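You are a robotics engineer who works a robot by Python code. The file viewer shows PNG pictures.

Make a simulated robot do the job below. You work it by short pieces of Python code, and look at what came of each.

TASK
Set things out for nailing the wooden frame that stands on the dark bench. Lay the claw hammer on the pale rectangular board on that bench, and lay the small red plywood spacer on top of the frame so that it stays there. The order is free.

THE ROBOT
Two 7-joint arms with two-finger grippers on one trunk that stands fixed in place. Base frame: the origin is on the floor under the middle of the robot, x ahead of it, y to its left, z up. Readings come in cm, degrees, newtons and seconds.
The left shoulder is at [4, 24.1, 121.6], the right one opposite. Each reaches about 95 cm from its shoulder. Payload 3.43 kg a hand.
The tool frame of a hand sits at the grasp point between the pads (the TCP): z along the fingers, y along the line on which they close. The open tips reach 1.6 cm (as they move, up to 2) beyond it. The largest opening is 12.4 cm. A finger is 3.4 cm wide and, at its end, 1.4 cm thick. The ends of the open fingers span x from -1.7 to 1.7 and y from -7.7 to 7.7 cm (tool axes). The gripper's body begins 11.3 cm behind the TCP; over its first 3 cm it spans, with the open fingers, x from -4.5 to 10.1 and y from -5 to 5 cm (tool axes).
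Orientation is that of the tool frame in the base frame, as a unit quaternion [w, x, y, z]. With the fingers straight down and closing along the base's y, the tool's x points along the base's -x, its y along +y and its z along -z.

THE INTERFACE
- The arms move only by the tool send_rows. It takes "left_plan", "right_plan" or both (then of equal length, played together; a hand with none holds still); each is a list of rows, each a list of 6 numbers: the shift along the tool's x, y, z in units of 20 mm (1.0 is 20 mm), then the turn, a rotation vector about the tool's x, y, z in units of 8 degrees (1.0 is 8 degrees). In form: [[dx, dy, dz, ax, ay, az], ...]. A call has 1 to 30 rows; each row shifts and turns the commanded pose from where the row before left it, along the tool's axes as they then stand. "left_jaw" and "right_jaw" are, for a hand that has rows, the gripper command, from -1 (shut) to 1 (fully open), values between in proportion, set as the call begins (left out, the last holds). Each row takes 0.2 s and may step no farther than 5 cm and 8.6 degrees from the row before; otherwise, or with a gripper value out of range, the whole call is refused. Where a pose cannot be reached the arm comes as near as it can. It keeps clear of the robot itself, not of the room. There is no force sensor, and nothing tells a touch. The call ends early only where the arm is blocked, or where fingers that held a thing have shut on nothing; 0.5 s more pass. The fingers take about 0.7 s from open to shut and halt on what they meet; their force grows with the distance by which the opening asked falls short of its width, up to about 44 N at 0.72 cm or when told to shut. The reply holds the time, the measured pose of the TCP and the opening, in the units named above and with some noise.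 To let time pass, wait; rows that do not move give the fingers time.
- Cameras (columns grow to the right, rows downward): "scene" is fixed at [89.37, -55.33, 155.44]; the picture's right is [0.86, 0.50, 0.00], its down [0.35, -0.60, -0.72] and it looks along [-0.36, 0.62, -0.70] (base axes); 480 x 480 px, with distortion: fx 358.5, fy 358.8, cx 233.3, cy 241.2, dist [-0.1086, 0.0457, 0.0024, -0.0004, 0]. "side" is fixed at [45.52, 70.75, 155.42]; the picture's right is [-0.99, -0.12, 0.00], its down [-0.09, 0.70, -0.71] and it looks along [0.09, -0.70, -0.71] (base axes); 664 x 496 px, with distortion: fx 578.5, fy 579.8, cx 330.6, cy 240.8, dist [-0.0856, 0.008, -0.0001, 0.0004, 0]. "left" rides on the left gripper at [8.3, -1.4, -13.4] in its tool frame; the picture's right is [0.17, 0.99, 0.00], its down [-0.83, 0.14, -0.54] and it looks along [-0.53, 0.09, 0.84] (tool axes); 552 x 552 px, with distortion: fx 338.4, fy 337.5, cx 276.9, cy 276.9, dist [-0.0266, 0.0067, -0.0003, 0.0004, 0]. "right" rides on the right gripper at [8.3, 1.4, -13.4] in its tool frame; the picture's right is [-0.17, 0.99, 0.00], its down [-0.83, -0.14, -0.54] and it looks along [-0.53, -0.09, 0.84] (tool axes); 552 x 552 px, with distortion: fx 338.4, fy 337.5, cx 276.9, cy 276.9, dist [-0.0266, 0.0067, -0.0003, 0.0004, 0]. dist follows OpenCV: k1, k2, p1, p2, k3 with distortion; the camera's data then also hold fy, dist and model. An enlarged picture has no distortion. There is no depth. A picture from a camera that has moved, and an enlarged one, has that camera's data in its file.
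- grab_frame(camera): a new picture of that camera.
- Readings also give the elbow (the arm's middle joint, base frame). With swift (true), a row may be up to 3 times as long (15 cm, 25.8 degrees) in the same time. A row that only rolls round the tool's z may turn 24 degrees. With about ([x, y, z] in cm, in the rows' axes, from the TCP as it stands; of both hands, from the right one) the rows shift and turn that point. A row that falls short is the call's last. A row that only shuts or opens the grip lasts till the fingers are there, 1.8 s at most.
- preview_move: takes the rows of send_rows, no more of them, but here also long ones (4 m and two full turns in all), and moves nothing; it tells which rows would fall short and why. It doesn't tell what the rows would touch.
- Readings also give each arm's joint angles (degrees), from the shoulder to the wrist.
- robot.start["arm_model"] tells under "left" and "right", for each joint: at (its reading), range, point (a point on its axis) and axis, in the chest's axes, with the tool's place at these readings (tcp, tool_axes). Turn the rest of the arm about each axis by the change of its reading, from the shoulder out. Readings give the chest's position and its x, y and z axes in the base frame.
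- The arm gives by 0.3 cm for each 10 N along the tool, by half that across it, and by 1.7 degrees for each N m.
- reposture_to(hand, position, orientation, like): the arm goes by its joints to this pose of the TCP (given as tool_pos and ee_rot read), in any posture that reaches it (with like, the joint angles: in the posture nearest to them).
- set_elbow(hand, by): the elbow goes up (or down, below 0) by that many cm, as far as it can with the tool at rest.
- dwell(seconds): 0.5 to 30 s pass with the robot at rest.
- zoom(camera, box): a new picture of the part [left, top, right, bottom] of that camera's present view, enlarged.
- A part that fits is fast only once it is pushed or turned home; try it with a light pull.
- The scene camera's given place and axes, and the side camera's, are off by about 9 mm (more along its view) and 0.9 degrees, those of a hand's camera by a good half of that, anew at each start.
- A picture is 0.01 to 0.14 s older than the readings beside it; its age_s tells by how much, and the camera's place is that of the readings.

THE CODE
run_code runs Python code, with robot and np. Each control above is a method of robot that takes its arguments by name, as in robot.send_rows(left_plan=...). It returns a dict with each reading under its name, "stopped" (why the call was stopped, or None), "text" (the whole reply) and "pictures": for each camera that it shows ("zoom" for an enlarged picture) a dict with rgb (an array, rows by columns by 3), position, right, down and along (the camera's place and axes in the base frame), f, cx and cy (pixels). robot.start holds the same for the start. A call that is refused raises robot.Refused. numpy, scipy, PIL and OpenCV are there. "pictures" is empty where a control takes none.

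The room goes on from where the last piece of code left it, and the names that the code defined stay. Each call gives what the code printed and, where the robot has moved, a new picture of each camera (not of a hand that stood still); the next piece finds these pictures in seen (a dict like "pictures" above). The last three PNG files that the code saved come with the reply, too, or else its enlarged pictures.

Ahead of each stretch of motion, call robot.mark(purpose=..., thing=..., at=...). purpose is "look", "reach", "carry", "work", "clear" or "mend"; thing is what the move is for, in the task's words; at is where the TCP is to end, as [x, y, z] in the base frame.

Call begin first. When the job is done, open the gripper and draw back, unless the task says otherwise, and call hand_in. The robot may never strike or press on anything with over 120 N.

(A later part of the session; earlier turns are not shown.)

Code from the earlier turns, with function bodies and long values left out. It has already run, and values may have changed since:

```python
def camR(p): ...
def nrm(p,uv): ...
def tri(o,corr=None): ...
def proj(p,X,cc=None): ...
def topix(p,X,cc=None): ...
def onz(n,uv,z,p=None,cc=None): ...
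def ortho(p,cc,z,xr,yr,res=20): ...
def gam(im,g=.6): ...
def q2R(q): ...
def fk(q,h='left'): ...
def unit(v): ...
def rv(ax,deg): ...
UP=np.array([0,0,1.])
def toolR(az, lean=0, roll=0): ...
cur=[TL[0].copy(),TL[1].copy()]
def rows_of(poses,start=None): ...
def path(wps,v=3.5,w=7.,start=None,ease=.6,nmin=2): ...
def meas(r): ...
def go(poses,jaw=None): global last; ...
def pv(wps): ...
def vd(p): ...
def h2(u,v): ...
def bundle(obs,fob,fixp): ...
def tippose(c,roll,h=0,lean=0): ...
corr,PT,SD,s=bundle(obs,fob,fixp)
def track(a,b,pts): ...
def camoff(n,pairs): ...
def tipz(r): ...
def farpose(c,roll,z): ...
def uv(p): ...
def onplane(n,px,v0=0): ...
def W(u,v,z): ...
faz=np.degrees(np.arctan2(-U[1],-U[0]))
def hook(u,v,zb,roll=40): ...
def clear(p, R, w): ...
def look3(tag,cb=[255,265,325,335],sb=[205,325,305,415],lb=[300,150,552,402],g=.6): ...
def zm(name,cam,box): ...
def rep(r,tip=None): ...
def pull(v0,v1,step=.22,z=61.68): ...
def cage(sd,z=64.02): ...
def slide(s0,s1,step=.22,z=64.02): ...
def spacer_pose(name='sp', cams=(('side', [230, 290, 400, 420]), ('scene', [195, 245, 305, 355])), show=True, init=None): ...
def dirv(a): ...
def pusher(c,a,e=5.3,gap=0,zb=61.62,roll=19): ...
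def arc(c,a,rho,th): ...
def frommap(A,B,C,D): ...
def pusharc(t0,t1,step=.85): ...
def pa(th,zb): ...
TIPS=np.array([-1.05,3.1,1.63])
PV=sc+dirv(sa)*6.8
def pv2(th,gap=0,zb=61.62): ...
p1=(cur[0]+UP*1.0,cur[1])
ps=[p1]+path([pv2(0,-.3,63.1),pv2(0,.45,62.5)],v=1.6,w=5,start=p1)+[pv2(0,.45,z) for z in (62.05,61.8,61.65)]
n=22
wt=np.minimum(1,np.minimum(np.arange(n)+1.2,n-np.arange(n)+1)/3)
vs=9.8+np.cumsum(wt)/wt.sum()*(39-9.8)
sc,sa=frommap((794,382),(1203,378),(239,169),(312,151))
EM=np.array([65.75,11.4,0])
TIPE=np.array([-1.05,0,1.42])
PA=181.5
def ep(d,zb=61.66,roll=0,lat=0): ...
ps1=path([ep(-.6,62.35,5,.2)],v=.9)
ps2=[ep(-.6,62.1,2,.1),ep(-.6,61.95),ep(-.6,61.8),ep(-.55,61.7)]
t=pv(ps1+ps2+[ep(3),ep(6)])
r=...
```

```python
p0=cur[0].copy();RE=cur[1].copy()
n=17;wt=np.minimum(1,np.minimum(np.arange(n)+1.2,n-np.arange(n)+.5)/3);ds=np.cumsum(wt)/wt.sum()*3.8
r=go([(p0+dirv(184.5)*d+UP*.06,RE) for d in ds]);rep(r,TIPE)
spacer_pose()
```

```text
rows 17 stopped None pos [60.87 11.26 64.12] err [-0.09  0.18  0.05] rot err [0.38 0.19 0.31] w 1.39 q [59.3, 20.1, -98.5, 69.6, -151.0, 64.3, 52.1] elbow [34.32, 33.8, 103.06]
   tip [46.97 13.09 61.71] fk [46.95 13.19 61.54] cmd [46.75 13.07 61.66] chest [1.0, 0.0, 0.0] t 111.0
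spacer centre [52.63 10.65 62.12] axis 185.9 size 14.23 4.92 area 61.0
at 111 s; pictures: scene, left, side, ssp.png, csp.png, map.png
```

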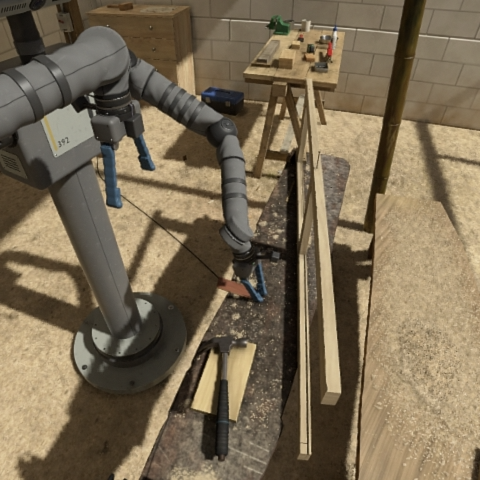

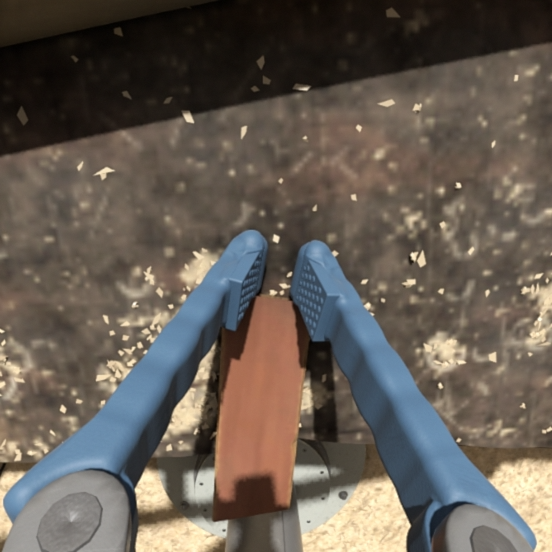

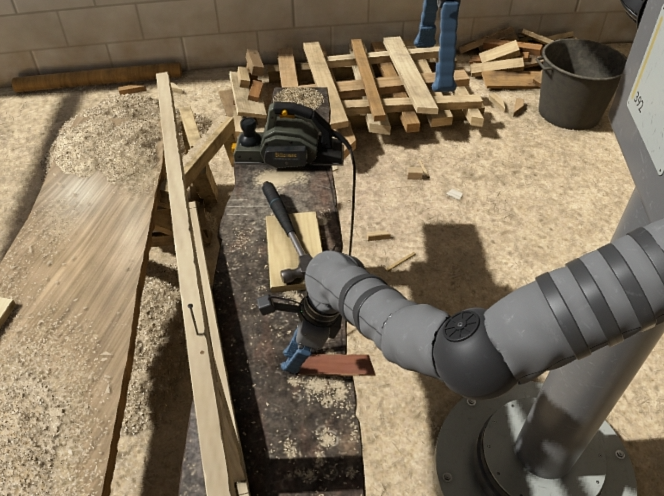

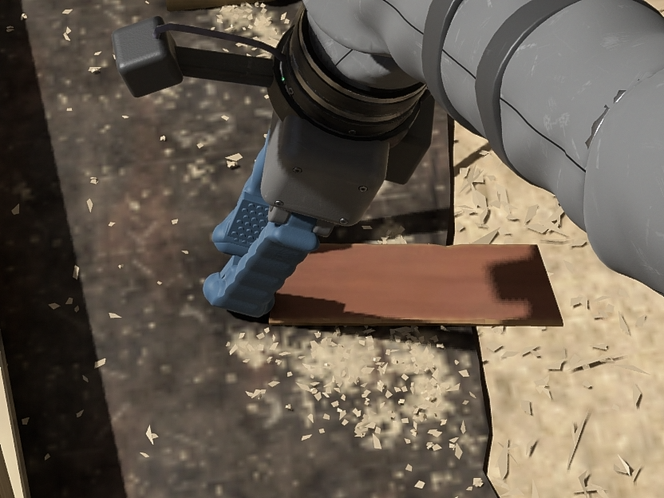

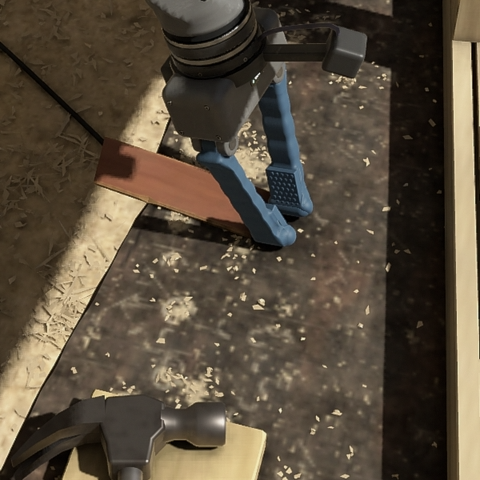

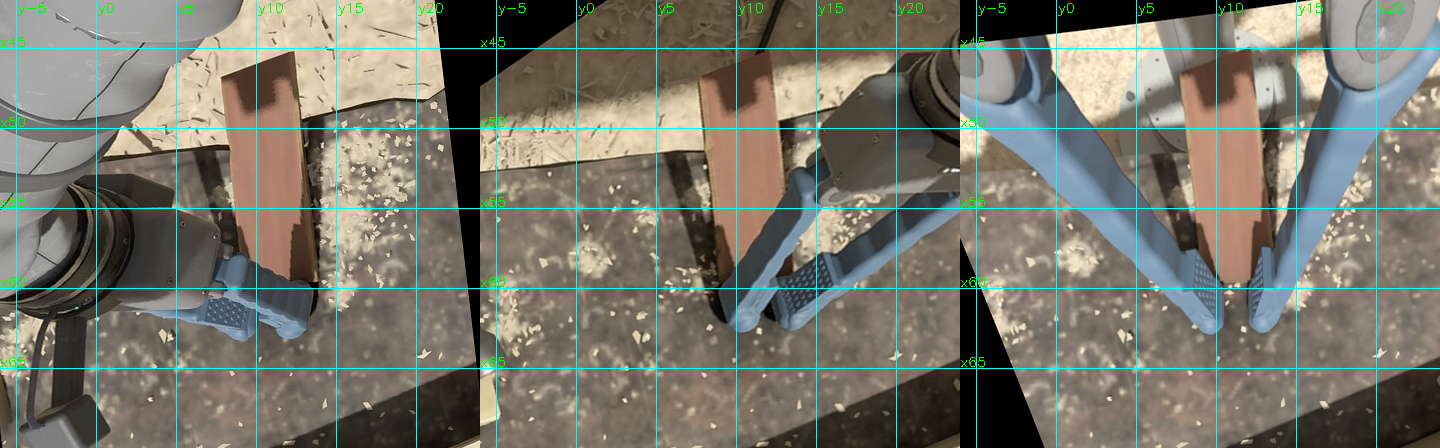

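```python
sc=np.array([52.7,10.65,62.12]);sa=185.8
GS=sc+dirv(sa)*5.4;GS[2]=62.25;RS=toolR(sa-180)
p0=cur[0].copy()
ps1=[(p0-dirv(sa)*.3+UP*.15,RE),(p0-dirv(sa)*.4+UP*.8,RE)]
ps2=path([(p0+dirv(sa)*2+UP*1.9,toolR(2,16)),(GS-dirv(sa)*1.2+UP*3.4,toolR(sa-180,1)),(GS+UP*2.5,RS)],v=2,w=5,start=ps1[-1])
t=pv(ps1+ps2+[(GS,RS)])
if 'every row is in reach' in t['text']:
    robot.mark(purpose='reach',thing='small red plywood spacer',at=GS.round(1).tolist())
    r=go(ps1);r=go(ps2,jaw=5.7);T20=meas(r)
    look3('50',cb=[205,255,275,325],sb=[300,315,410,400],lb=[120,60,440,380],g=.7)
```

```text
every row is in reach
rows 2 stopped None pos [61.32 11.16 64.88] err [-0.04  0.04  0.01] rot err [0.37 0.42 0.31] w 1.44 q [60.2, 20.2, -98.3, 69.8, -150.2, 65.1, 51.3] elbow [34.37, 33.97, 103.39]
rows 8 stopped None pos [47.06 10.27 65.02] err [-0.27  0.17  0.27] rot err [ 0.1   0.35 -0.07] w 5.64 q [59.7, 25.3, -99.4, 85.4, -139.9, 79.5, 51.1] elbow [33.1, 36.86, 103.46]
at 114 s; pictures: scene, left, side, c50.png, s50.png, l50.png
```

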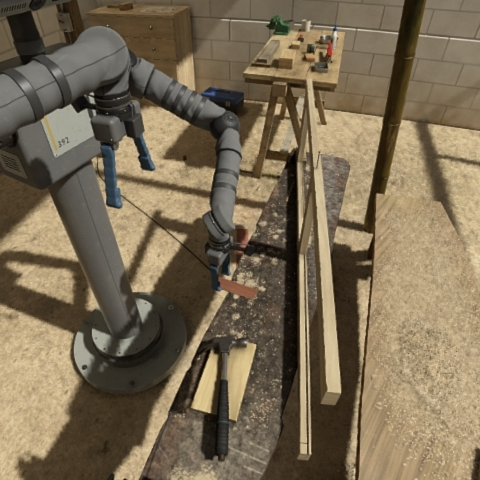

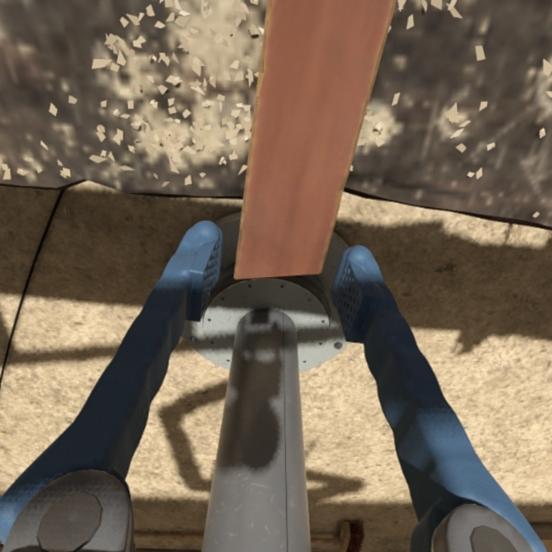

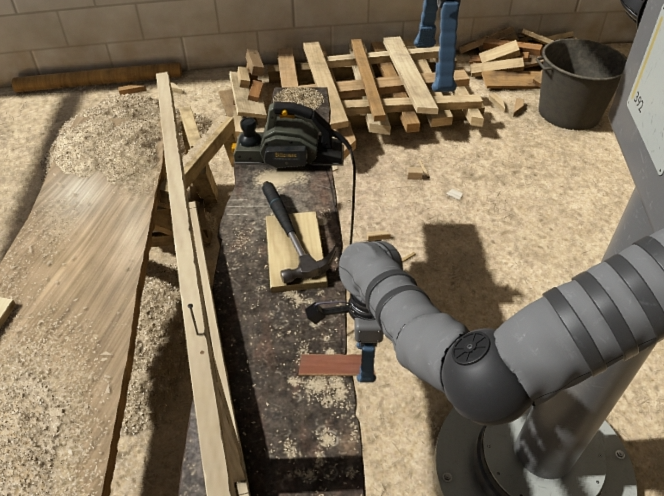

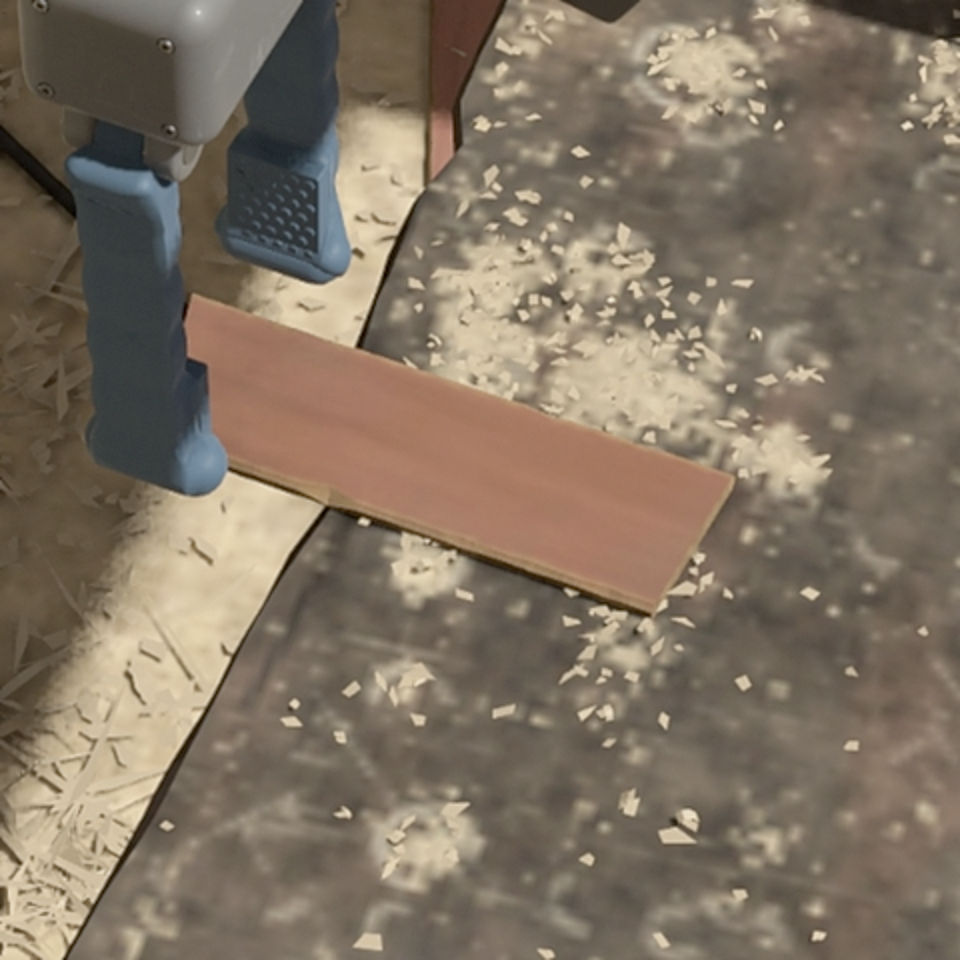

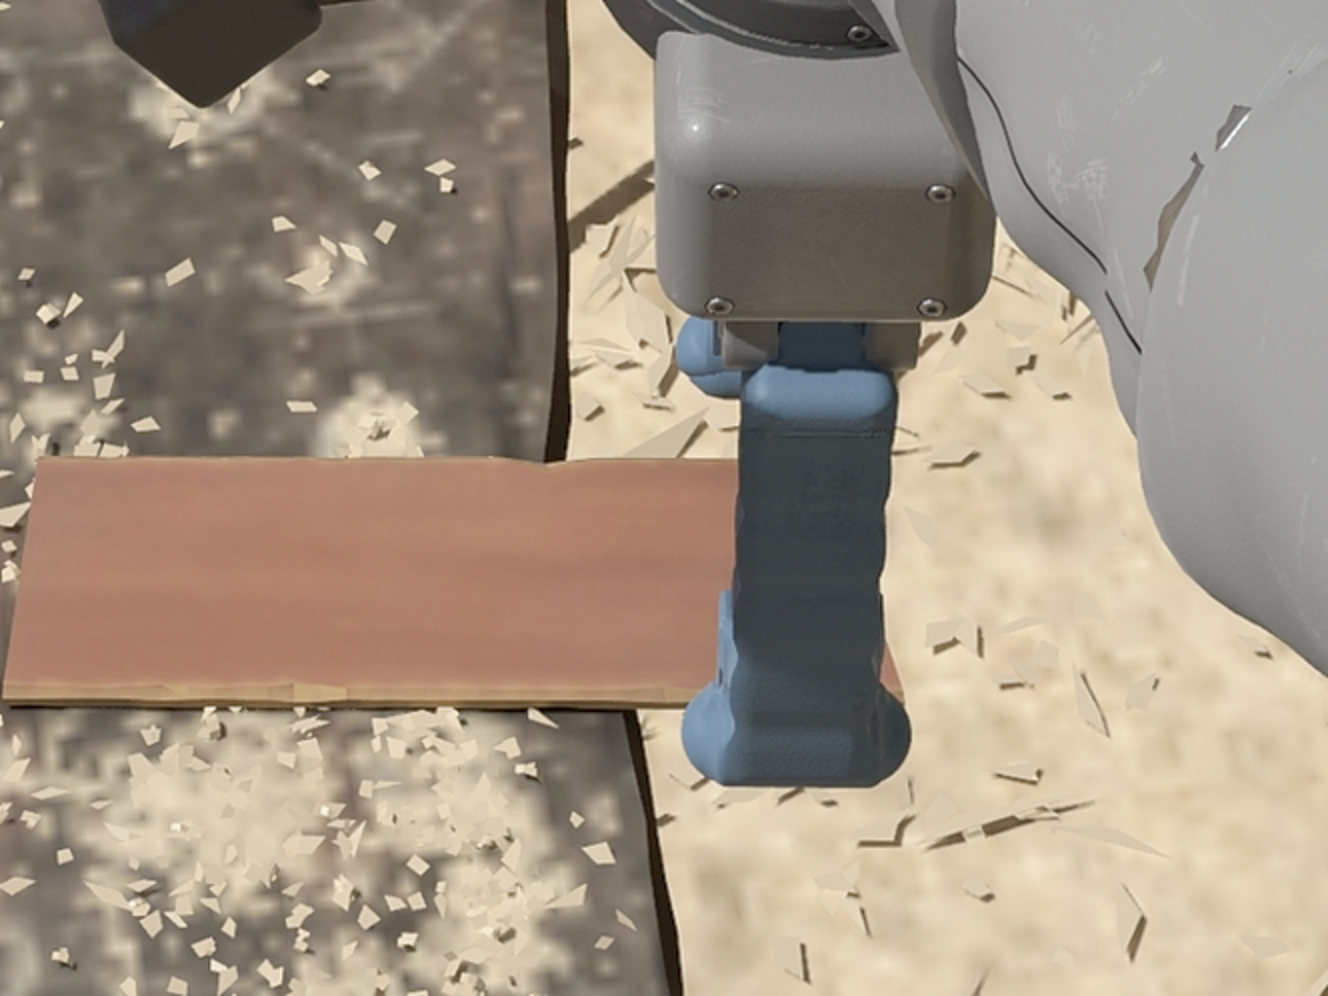

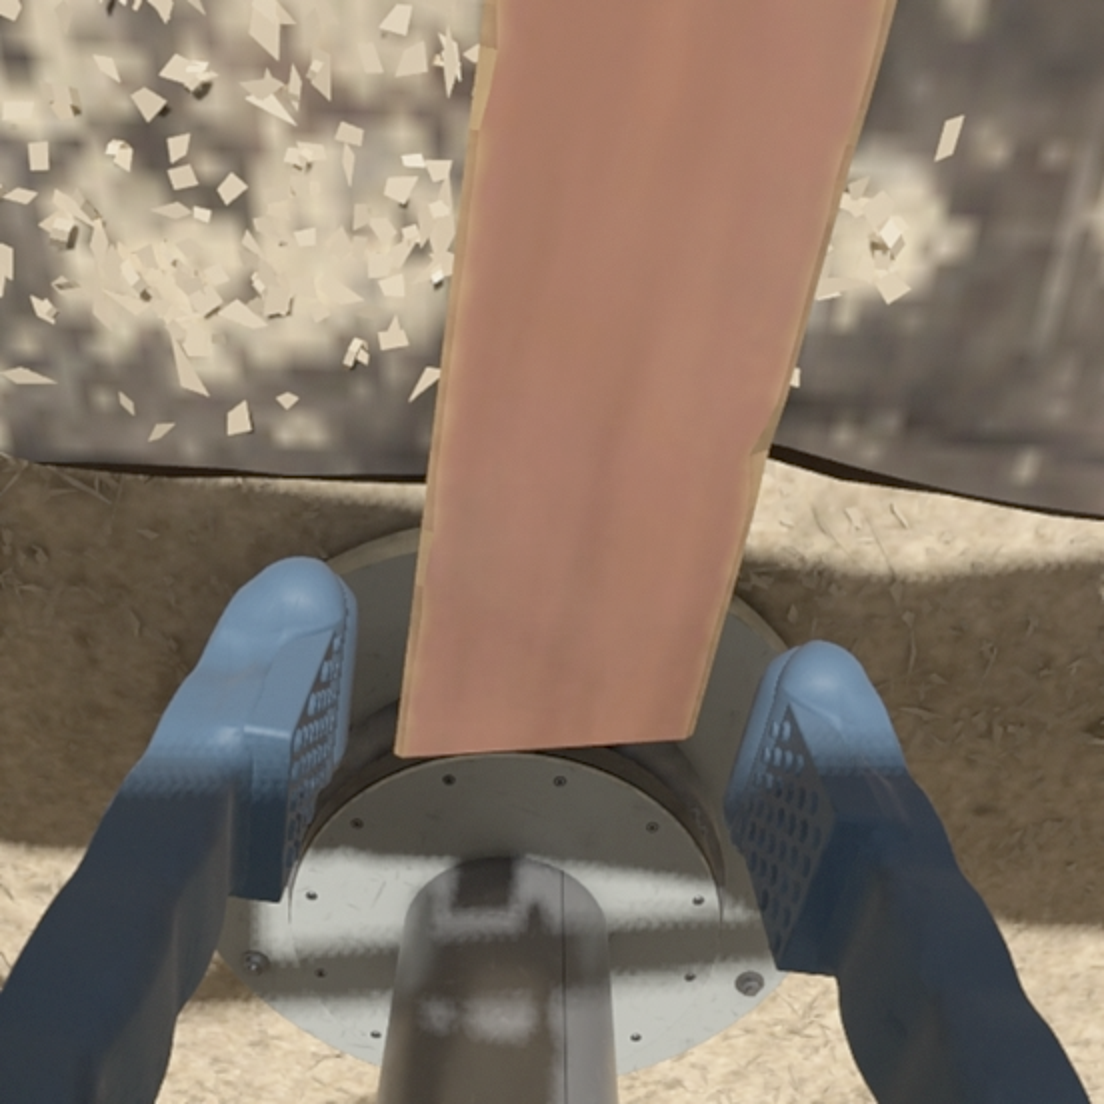

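```python
cs={k:T20[1].T@(onz('l50',h2(*px),62.05)-T20[0]) for k,px in dict(C=(693,737),D=(394,756),a=(482,0),b=(896,0)).items()}
print({k:v.round(2) for k,v in cs.items()})
GS=GS+np.array([.08,-.12,0]);GS[2]=62.15
r=go([(GS+UP*h,RS) for h in (2.2,1.85,1.5,1.1,.7,.3,0)]);T21=meas(r)
look3('51',cb=[205,262,260,317],sb=[320,335,410,403],lb=[150,120,420,390],g=.7)
```

```text
{'C': array([-0.71,  2.5 ,  2.97]), 'D': array([-1.93, -2.15,  2.99]), 'a': array([ 8.41, -2.28,  2.93]), 'b': array([9.24, 2.35, 2.91])}
rows 7 stopped None pos [47.13 10.04 62.  ] err [-0.28  0.06 -0.15] rot err [ 0.1   0.35 -0.07] w 5.64 q [57.1, 23.4, -99.3, 80.6, -140.0, 76.7, 50.3] elbow [32.76, 35.92, 102.11]
at 116 s; pictures: scene, left, side, c51.png, s51.png, l51.png
```

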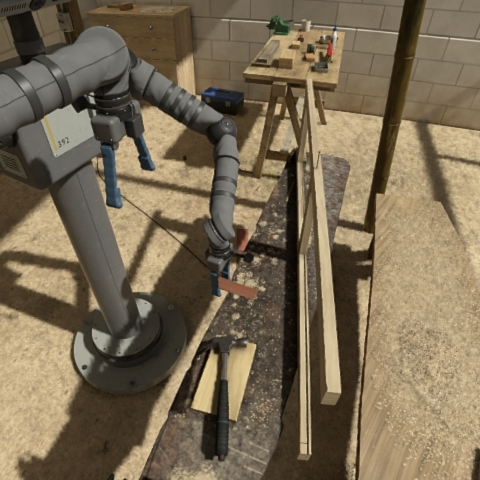

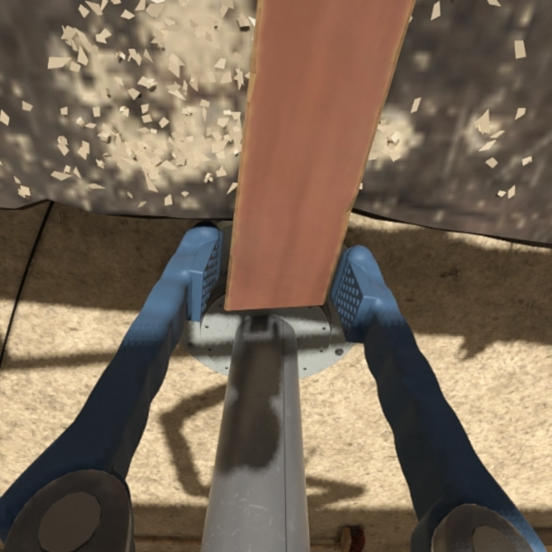

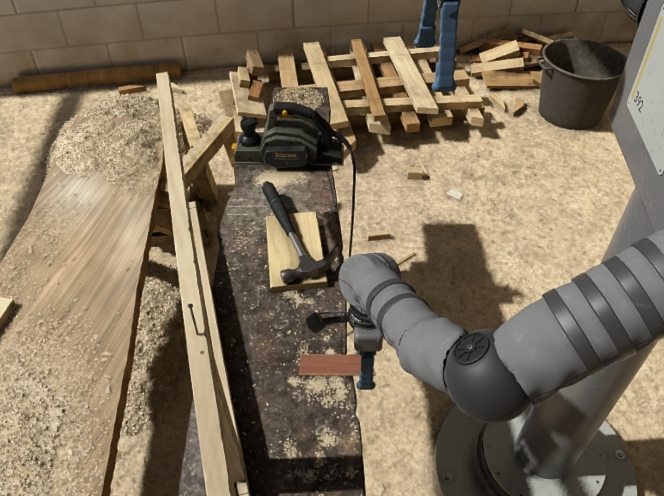

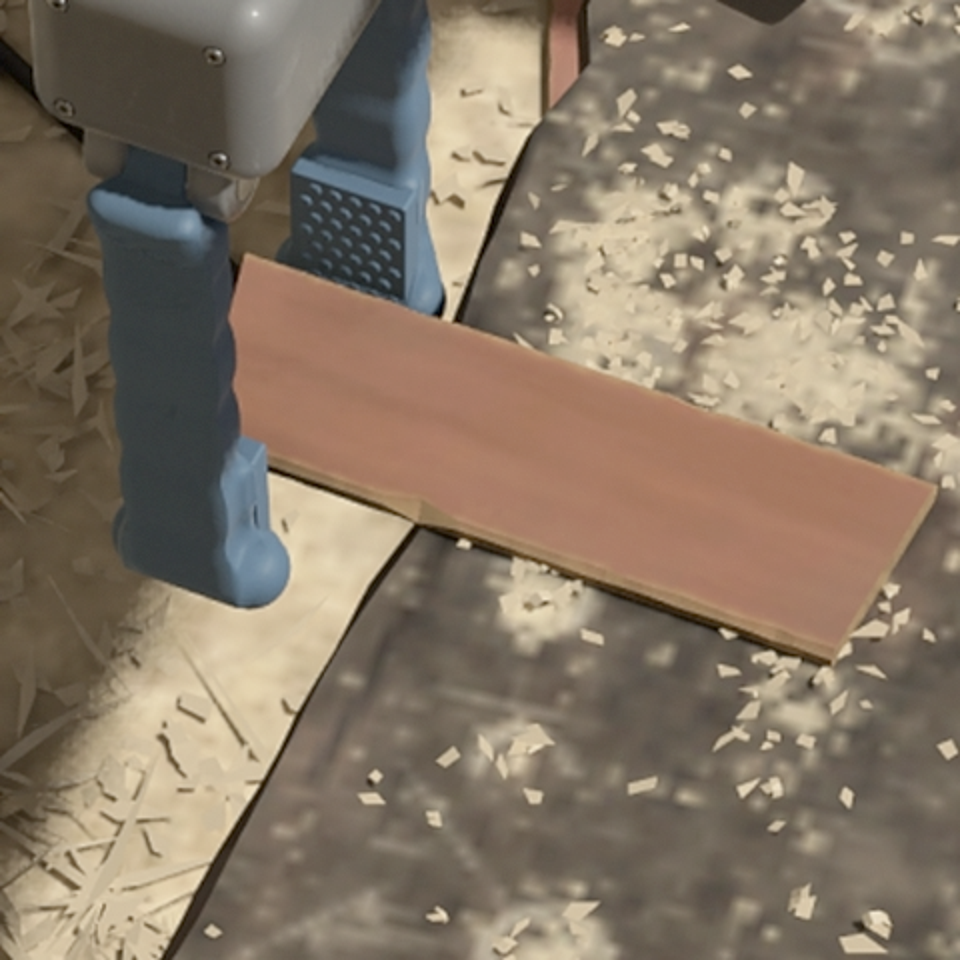

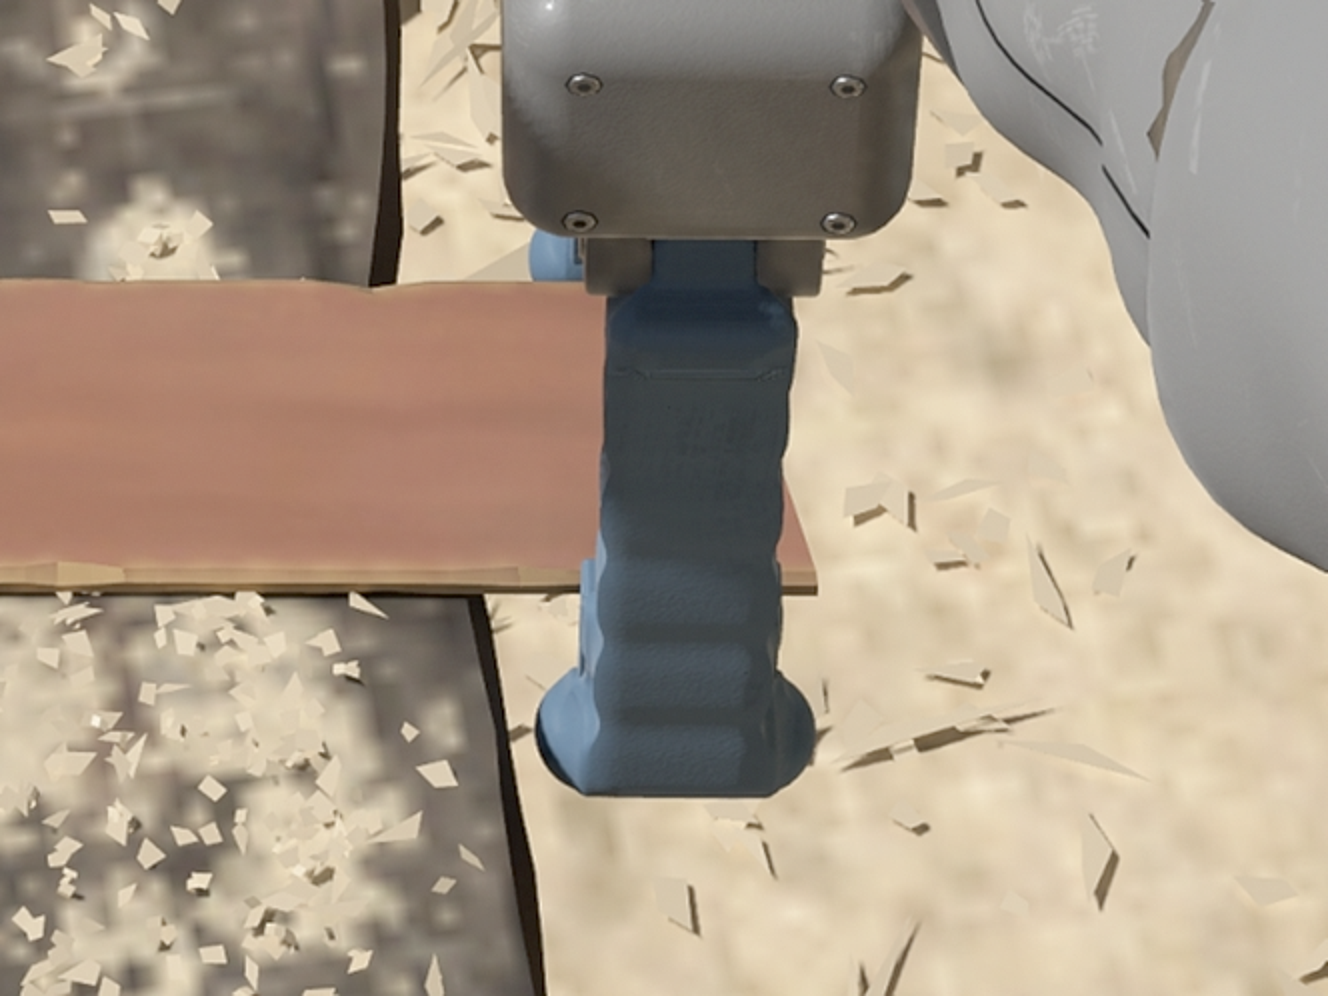

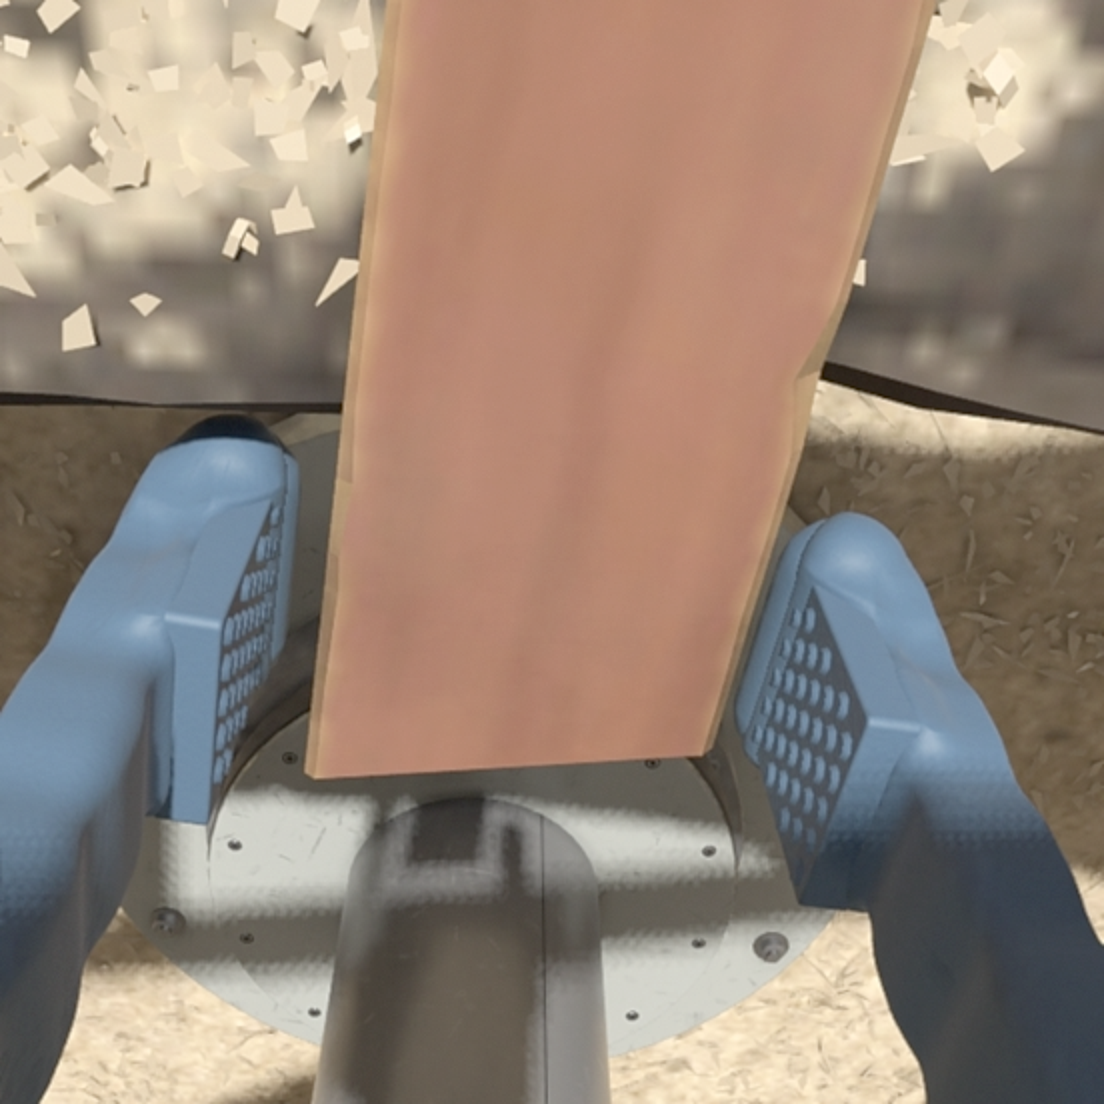

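```python
r=go([(GS,RS)],jaw=4.4);r=go([(GS,RS)],jaw=3.8);T22=meas(r)
look3('52',cb=[205,262,260,317],sb=[290,325,400,408],lb=[150,120,420,390],g=.7)
```

```text
rows 1 stopped None pos [47.12 10.04 62.  ] err [-0.29  0.06 -0.15] rot err [ 0.1   0.35 -0.07] w 4.37 q [57.1, 23.4, -99.3, 80.6, -140.0, 76.7, 50.3] elbow [32.76, 35.92, 102.11]
rows 1 stopped None pos [47.13 10.04 62.  ] err [-0.28  0.06 -0.15] rot err [ 0.1   0.35 -0.07] w 4.11 q [57.1, 23.4, -99.3, 80.6, -140.0, 76.7, 50.3] elbow [32.76, 35.92, 102.11]
at 117 s; pictures: scene, left, side, c52.png, s52.png, l52.png
```

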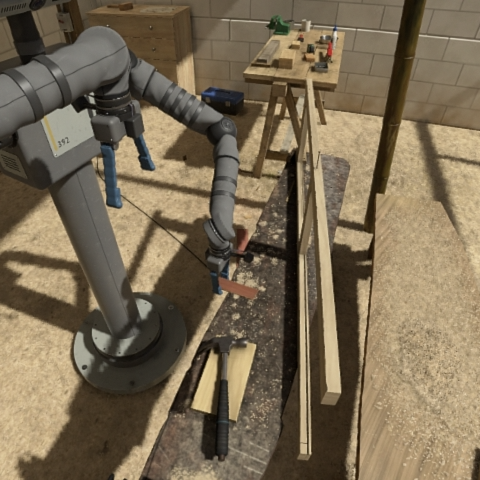

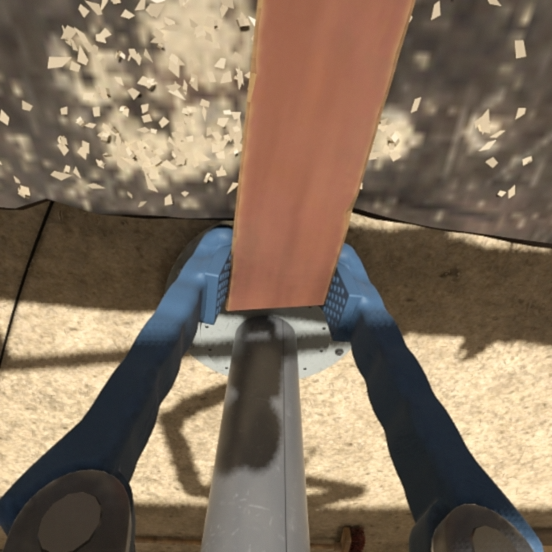

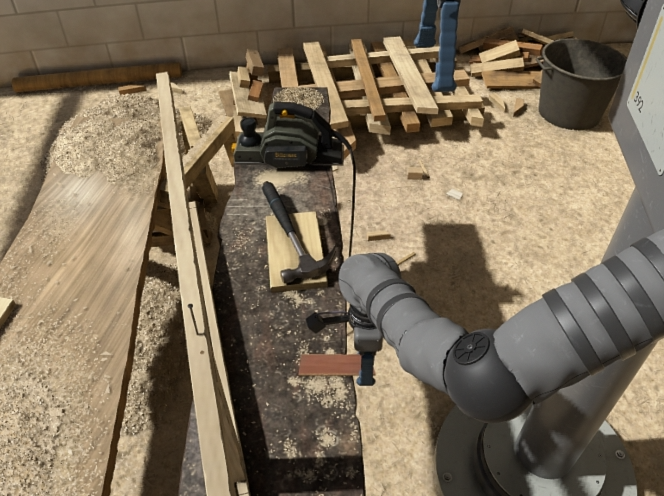

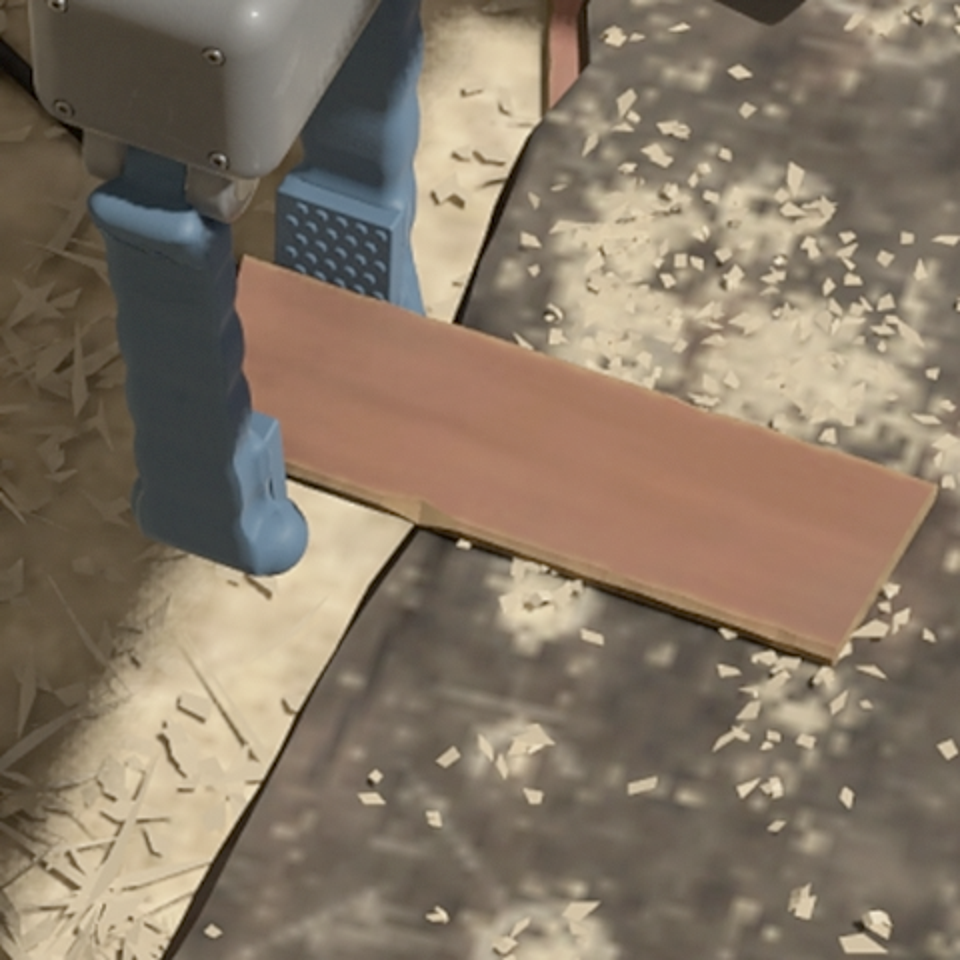

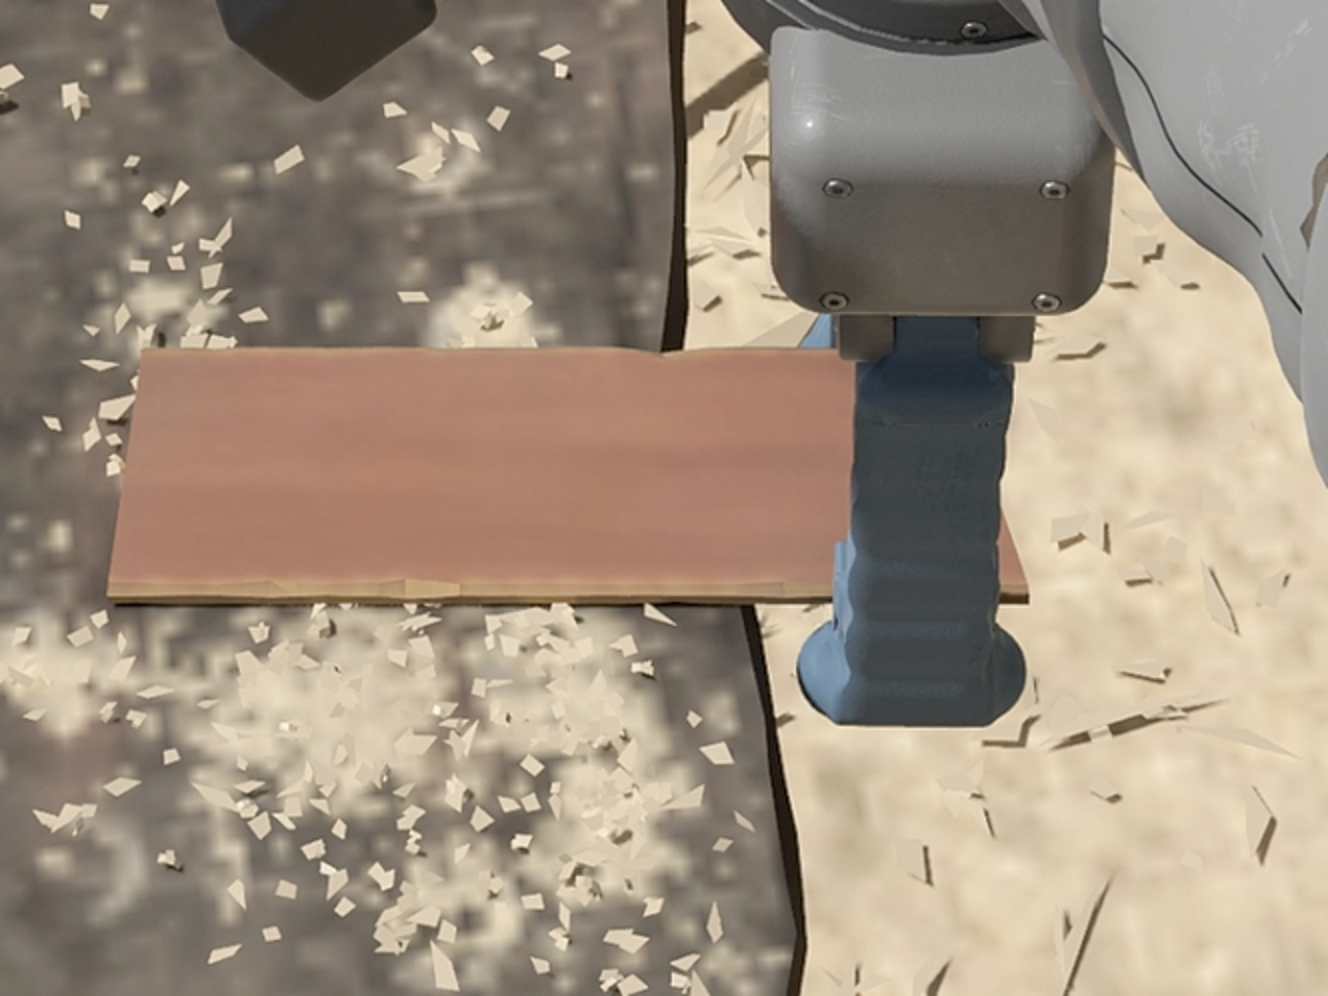

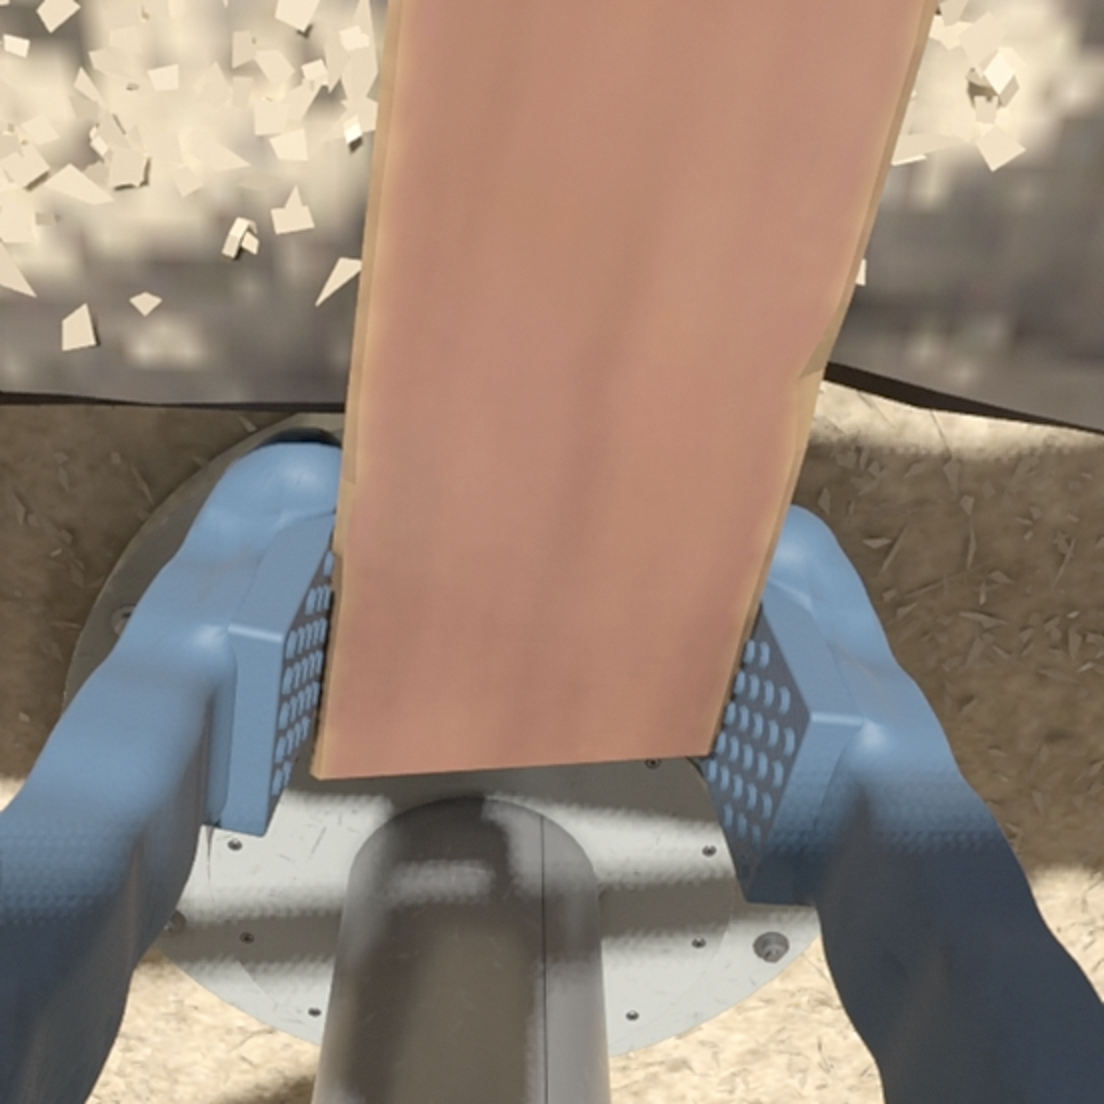

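```python
VC=(uv(PT['tN'])[1]+uv(PT['tF'])[1])/2;print(VC)
DEST=W(55,VC,100.68);RD=toolR(faz)
robot.mark(purpose='carry',thing='small red plywood spacer',at=DEST.round(1).tolist())
r=go([(GS+np.array([dx,0,h]),RS) for dx,h in ((-.05,.5),(-.1,1.4),(-.1,2.6),(.2,3.8),(.8,4.8))]);T23=meas(r)
zm('l53','left',[150,120,420,390]);zm('c53','scene',[195,245,275,325]);zm('s53','side',[280,310,400,400])
print(track('l52','l53',[h2(314,776),h2(712,752),h2(815,372)]),[h2(314,776),h2(712,752),h2(815,372)])
```

```text
-0.923887464988511
rows 5 stopped None pos [48.07 10.09 67.02] err [-0.14  0.11  0.07] rot err [ 0.1   0.23 -0.07] w 4.19 q [61.8, 25.8, -98.9, 86.7, -138.9, 81.5, 50.3] elbow [33.78, 37.1, 104.53]
[[224.976    376.18912 ]
 [ 48.000572 302.41592 ]
 [393.72482  155.15562 ]] [(156.75, 387.75), (355.75, 375.75), (407.25, 185.75)]
at 119 s; pictures: scene, left, side, l53.png, c53.png, s53.png
```

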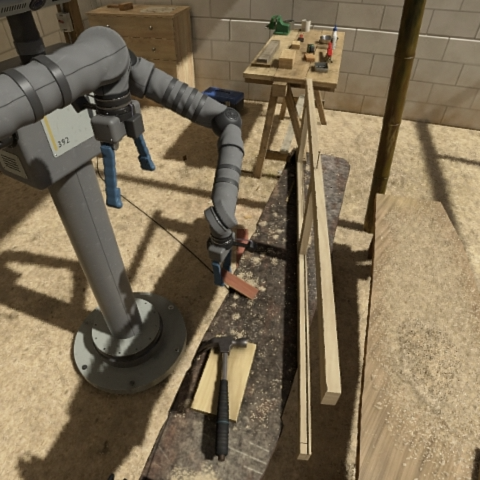

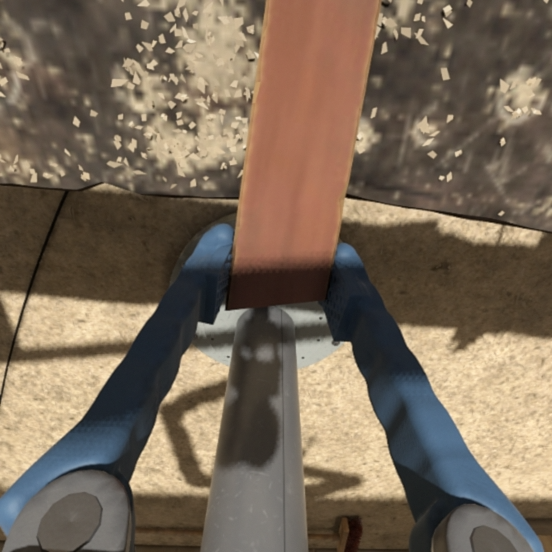

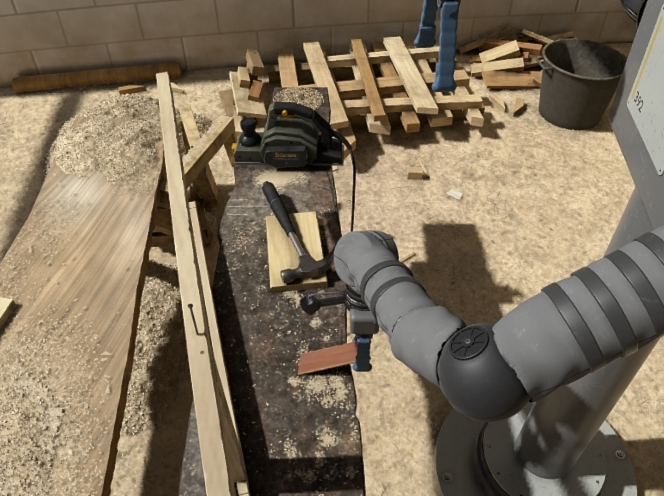

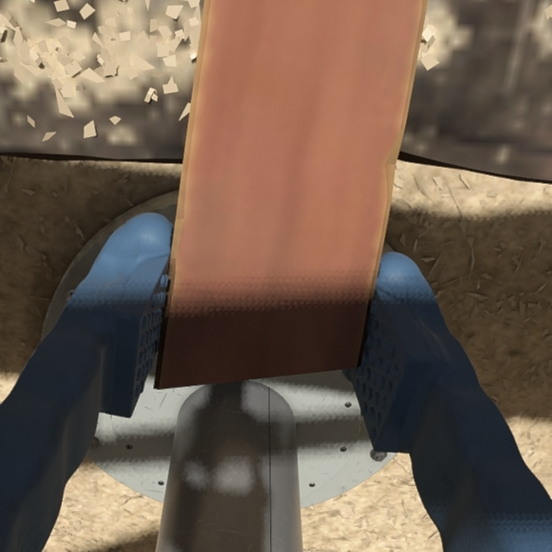

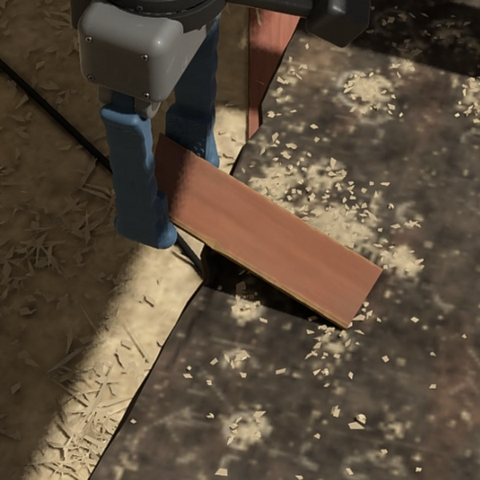

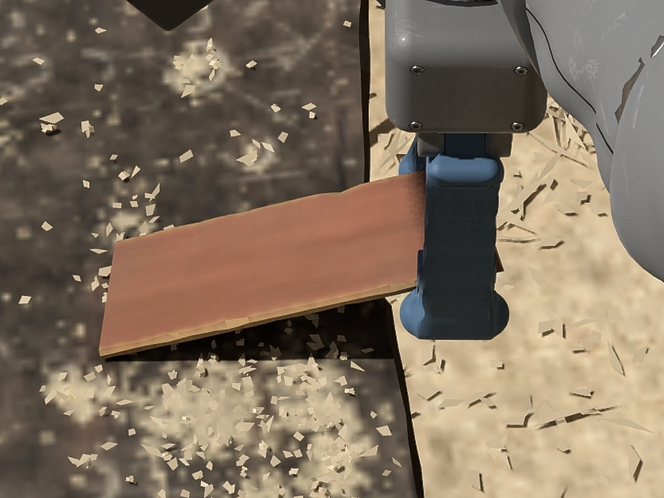

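```python
r=go([(cur[0].copy(),RS)],jaw=3.3)
zm('l54','left',[150,120,420,390]);zm('c54','scene',[195,245,275,325]);zm('s54','side',[280,310,400,400])
```

```text
rows 1 stopped None pos [48.07 10.1  67.02] err [-0.14  0.12  0.07] rot err [ 0.1   0.35 -0.07] w 4.19 q [61.8, 25.8, -98.9, 86.7, -138.9, 81.5, 50.2] elbow [33.78, 37.1, 104.53]
at 120 s; pictures: scene, side, l54.png, c54.png, s54.png
```

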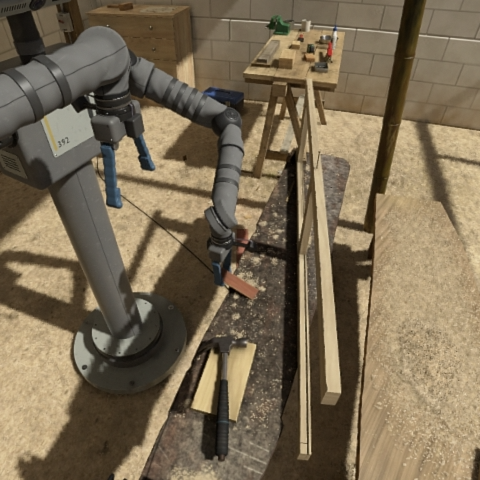

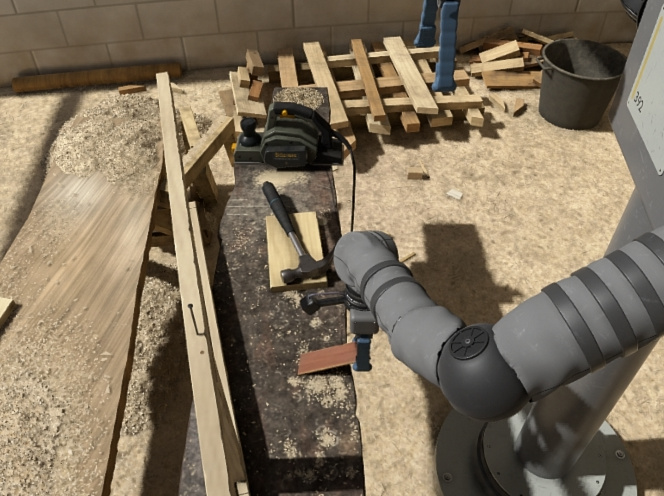

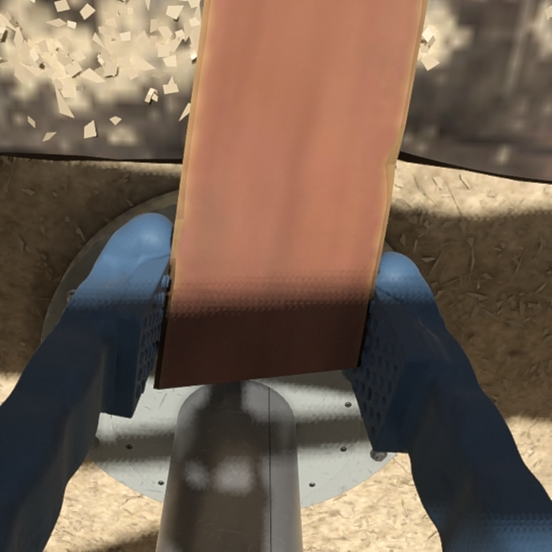

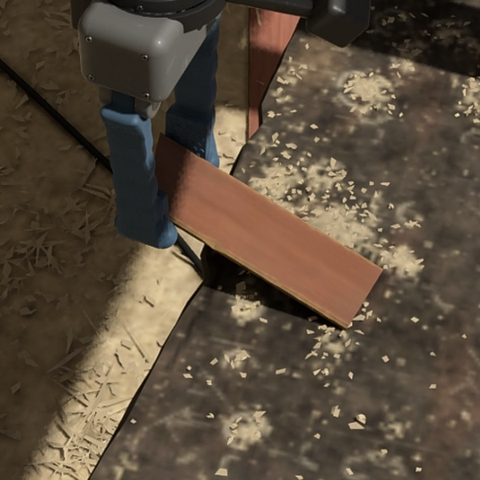

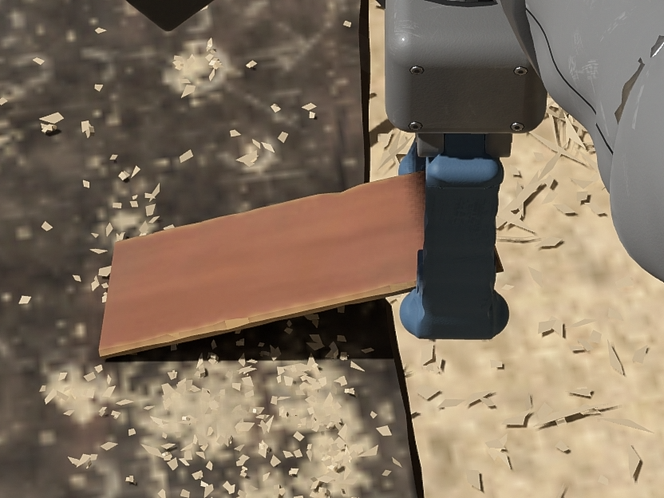

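```python
r=go(path([(cur[0]+np.array([2.0,.3,1.2]),toolR(sa-180-2,11))],v=1,w=3));T24=meas(r)
zm('l55','left',[150,120,420,390]);zm('c55','scene',[195,240,285,330]);zm('s55','side',[270,300,400,400])
```

```text
rows 4 stopped None pos [50.06 10.2  68.19] err [-0.15 -0.08  0.04] rot err [0.31 0.44 0.03] w 4.19 q [62.7, 27.4, -101.0, 92.7, -151.0, 79.6, 58.1] elbow [33.87, 38.23, 105.18]
at 121 s; pictures: scene, left, side, l55.png, c55.png, s55.png
```

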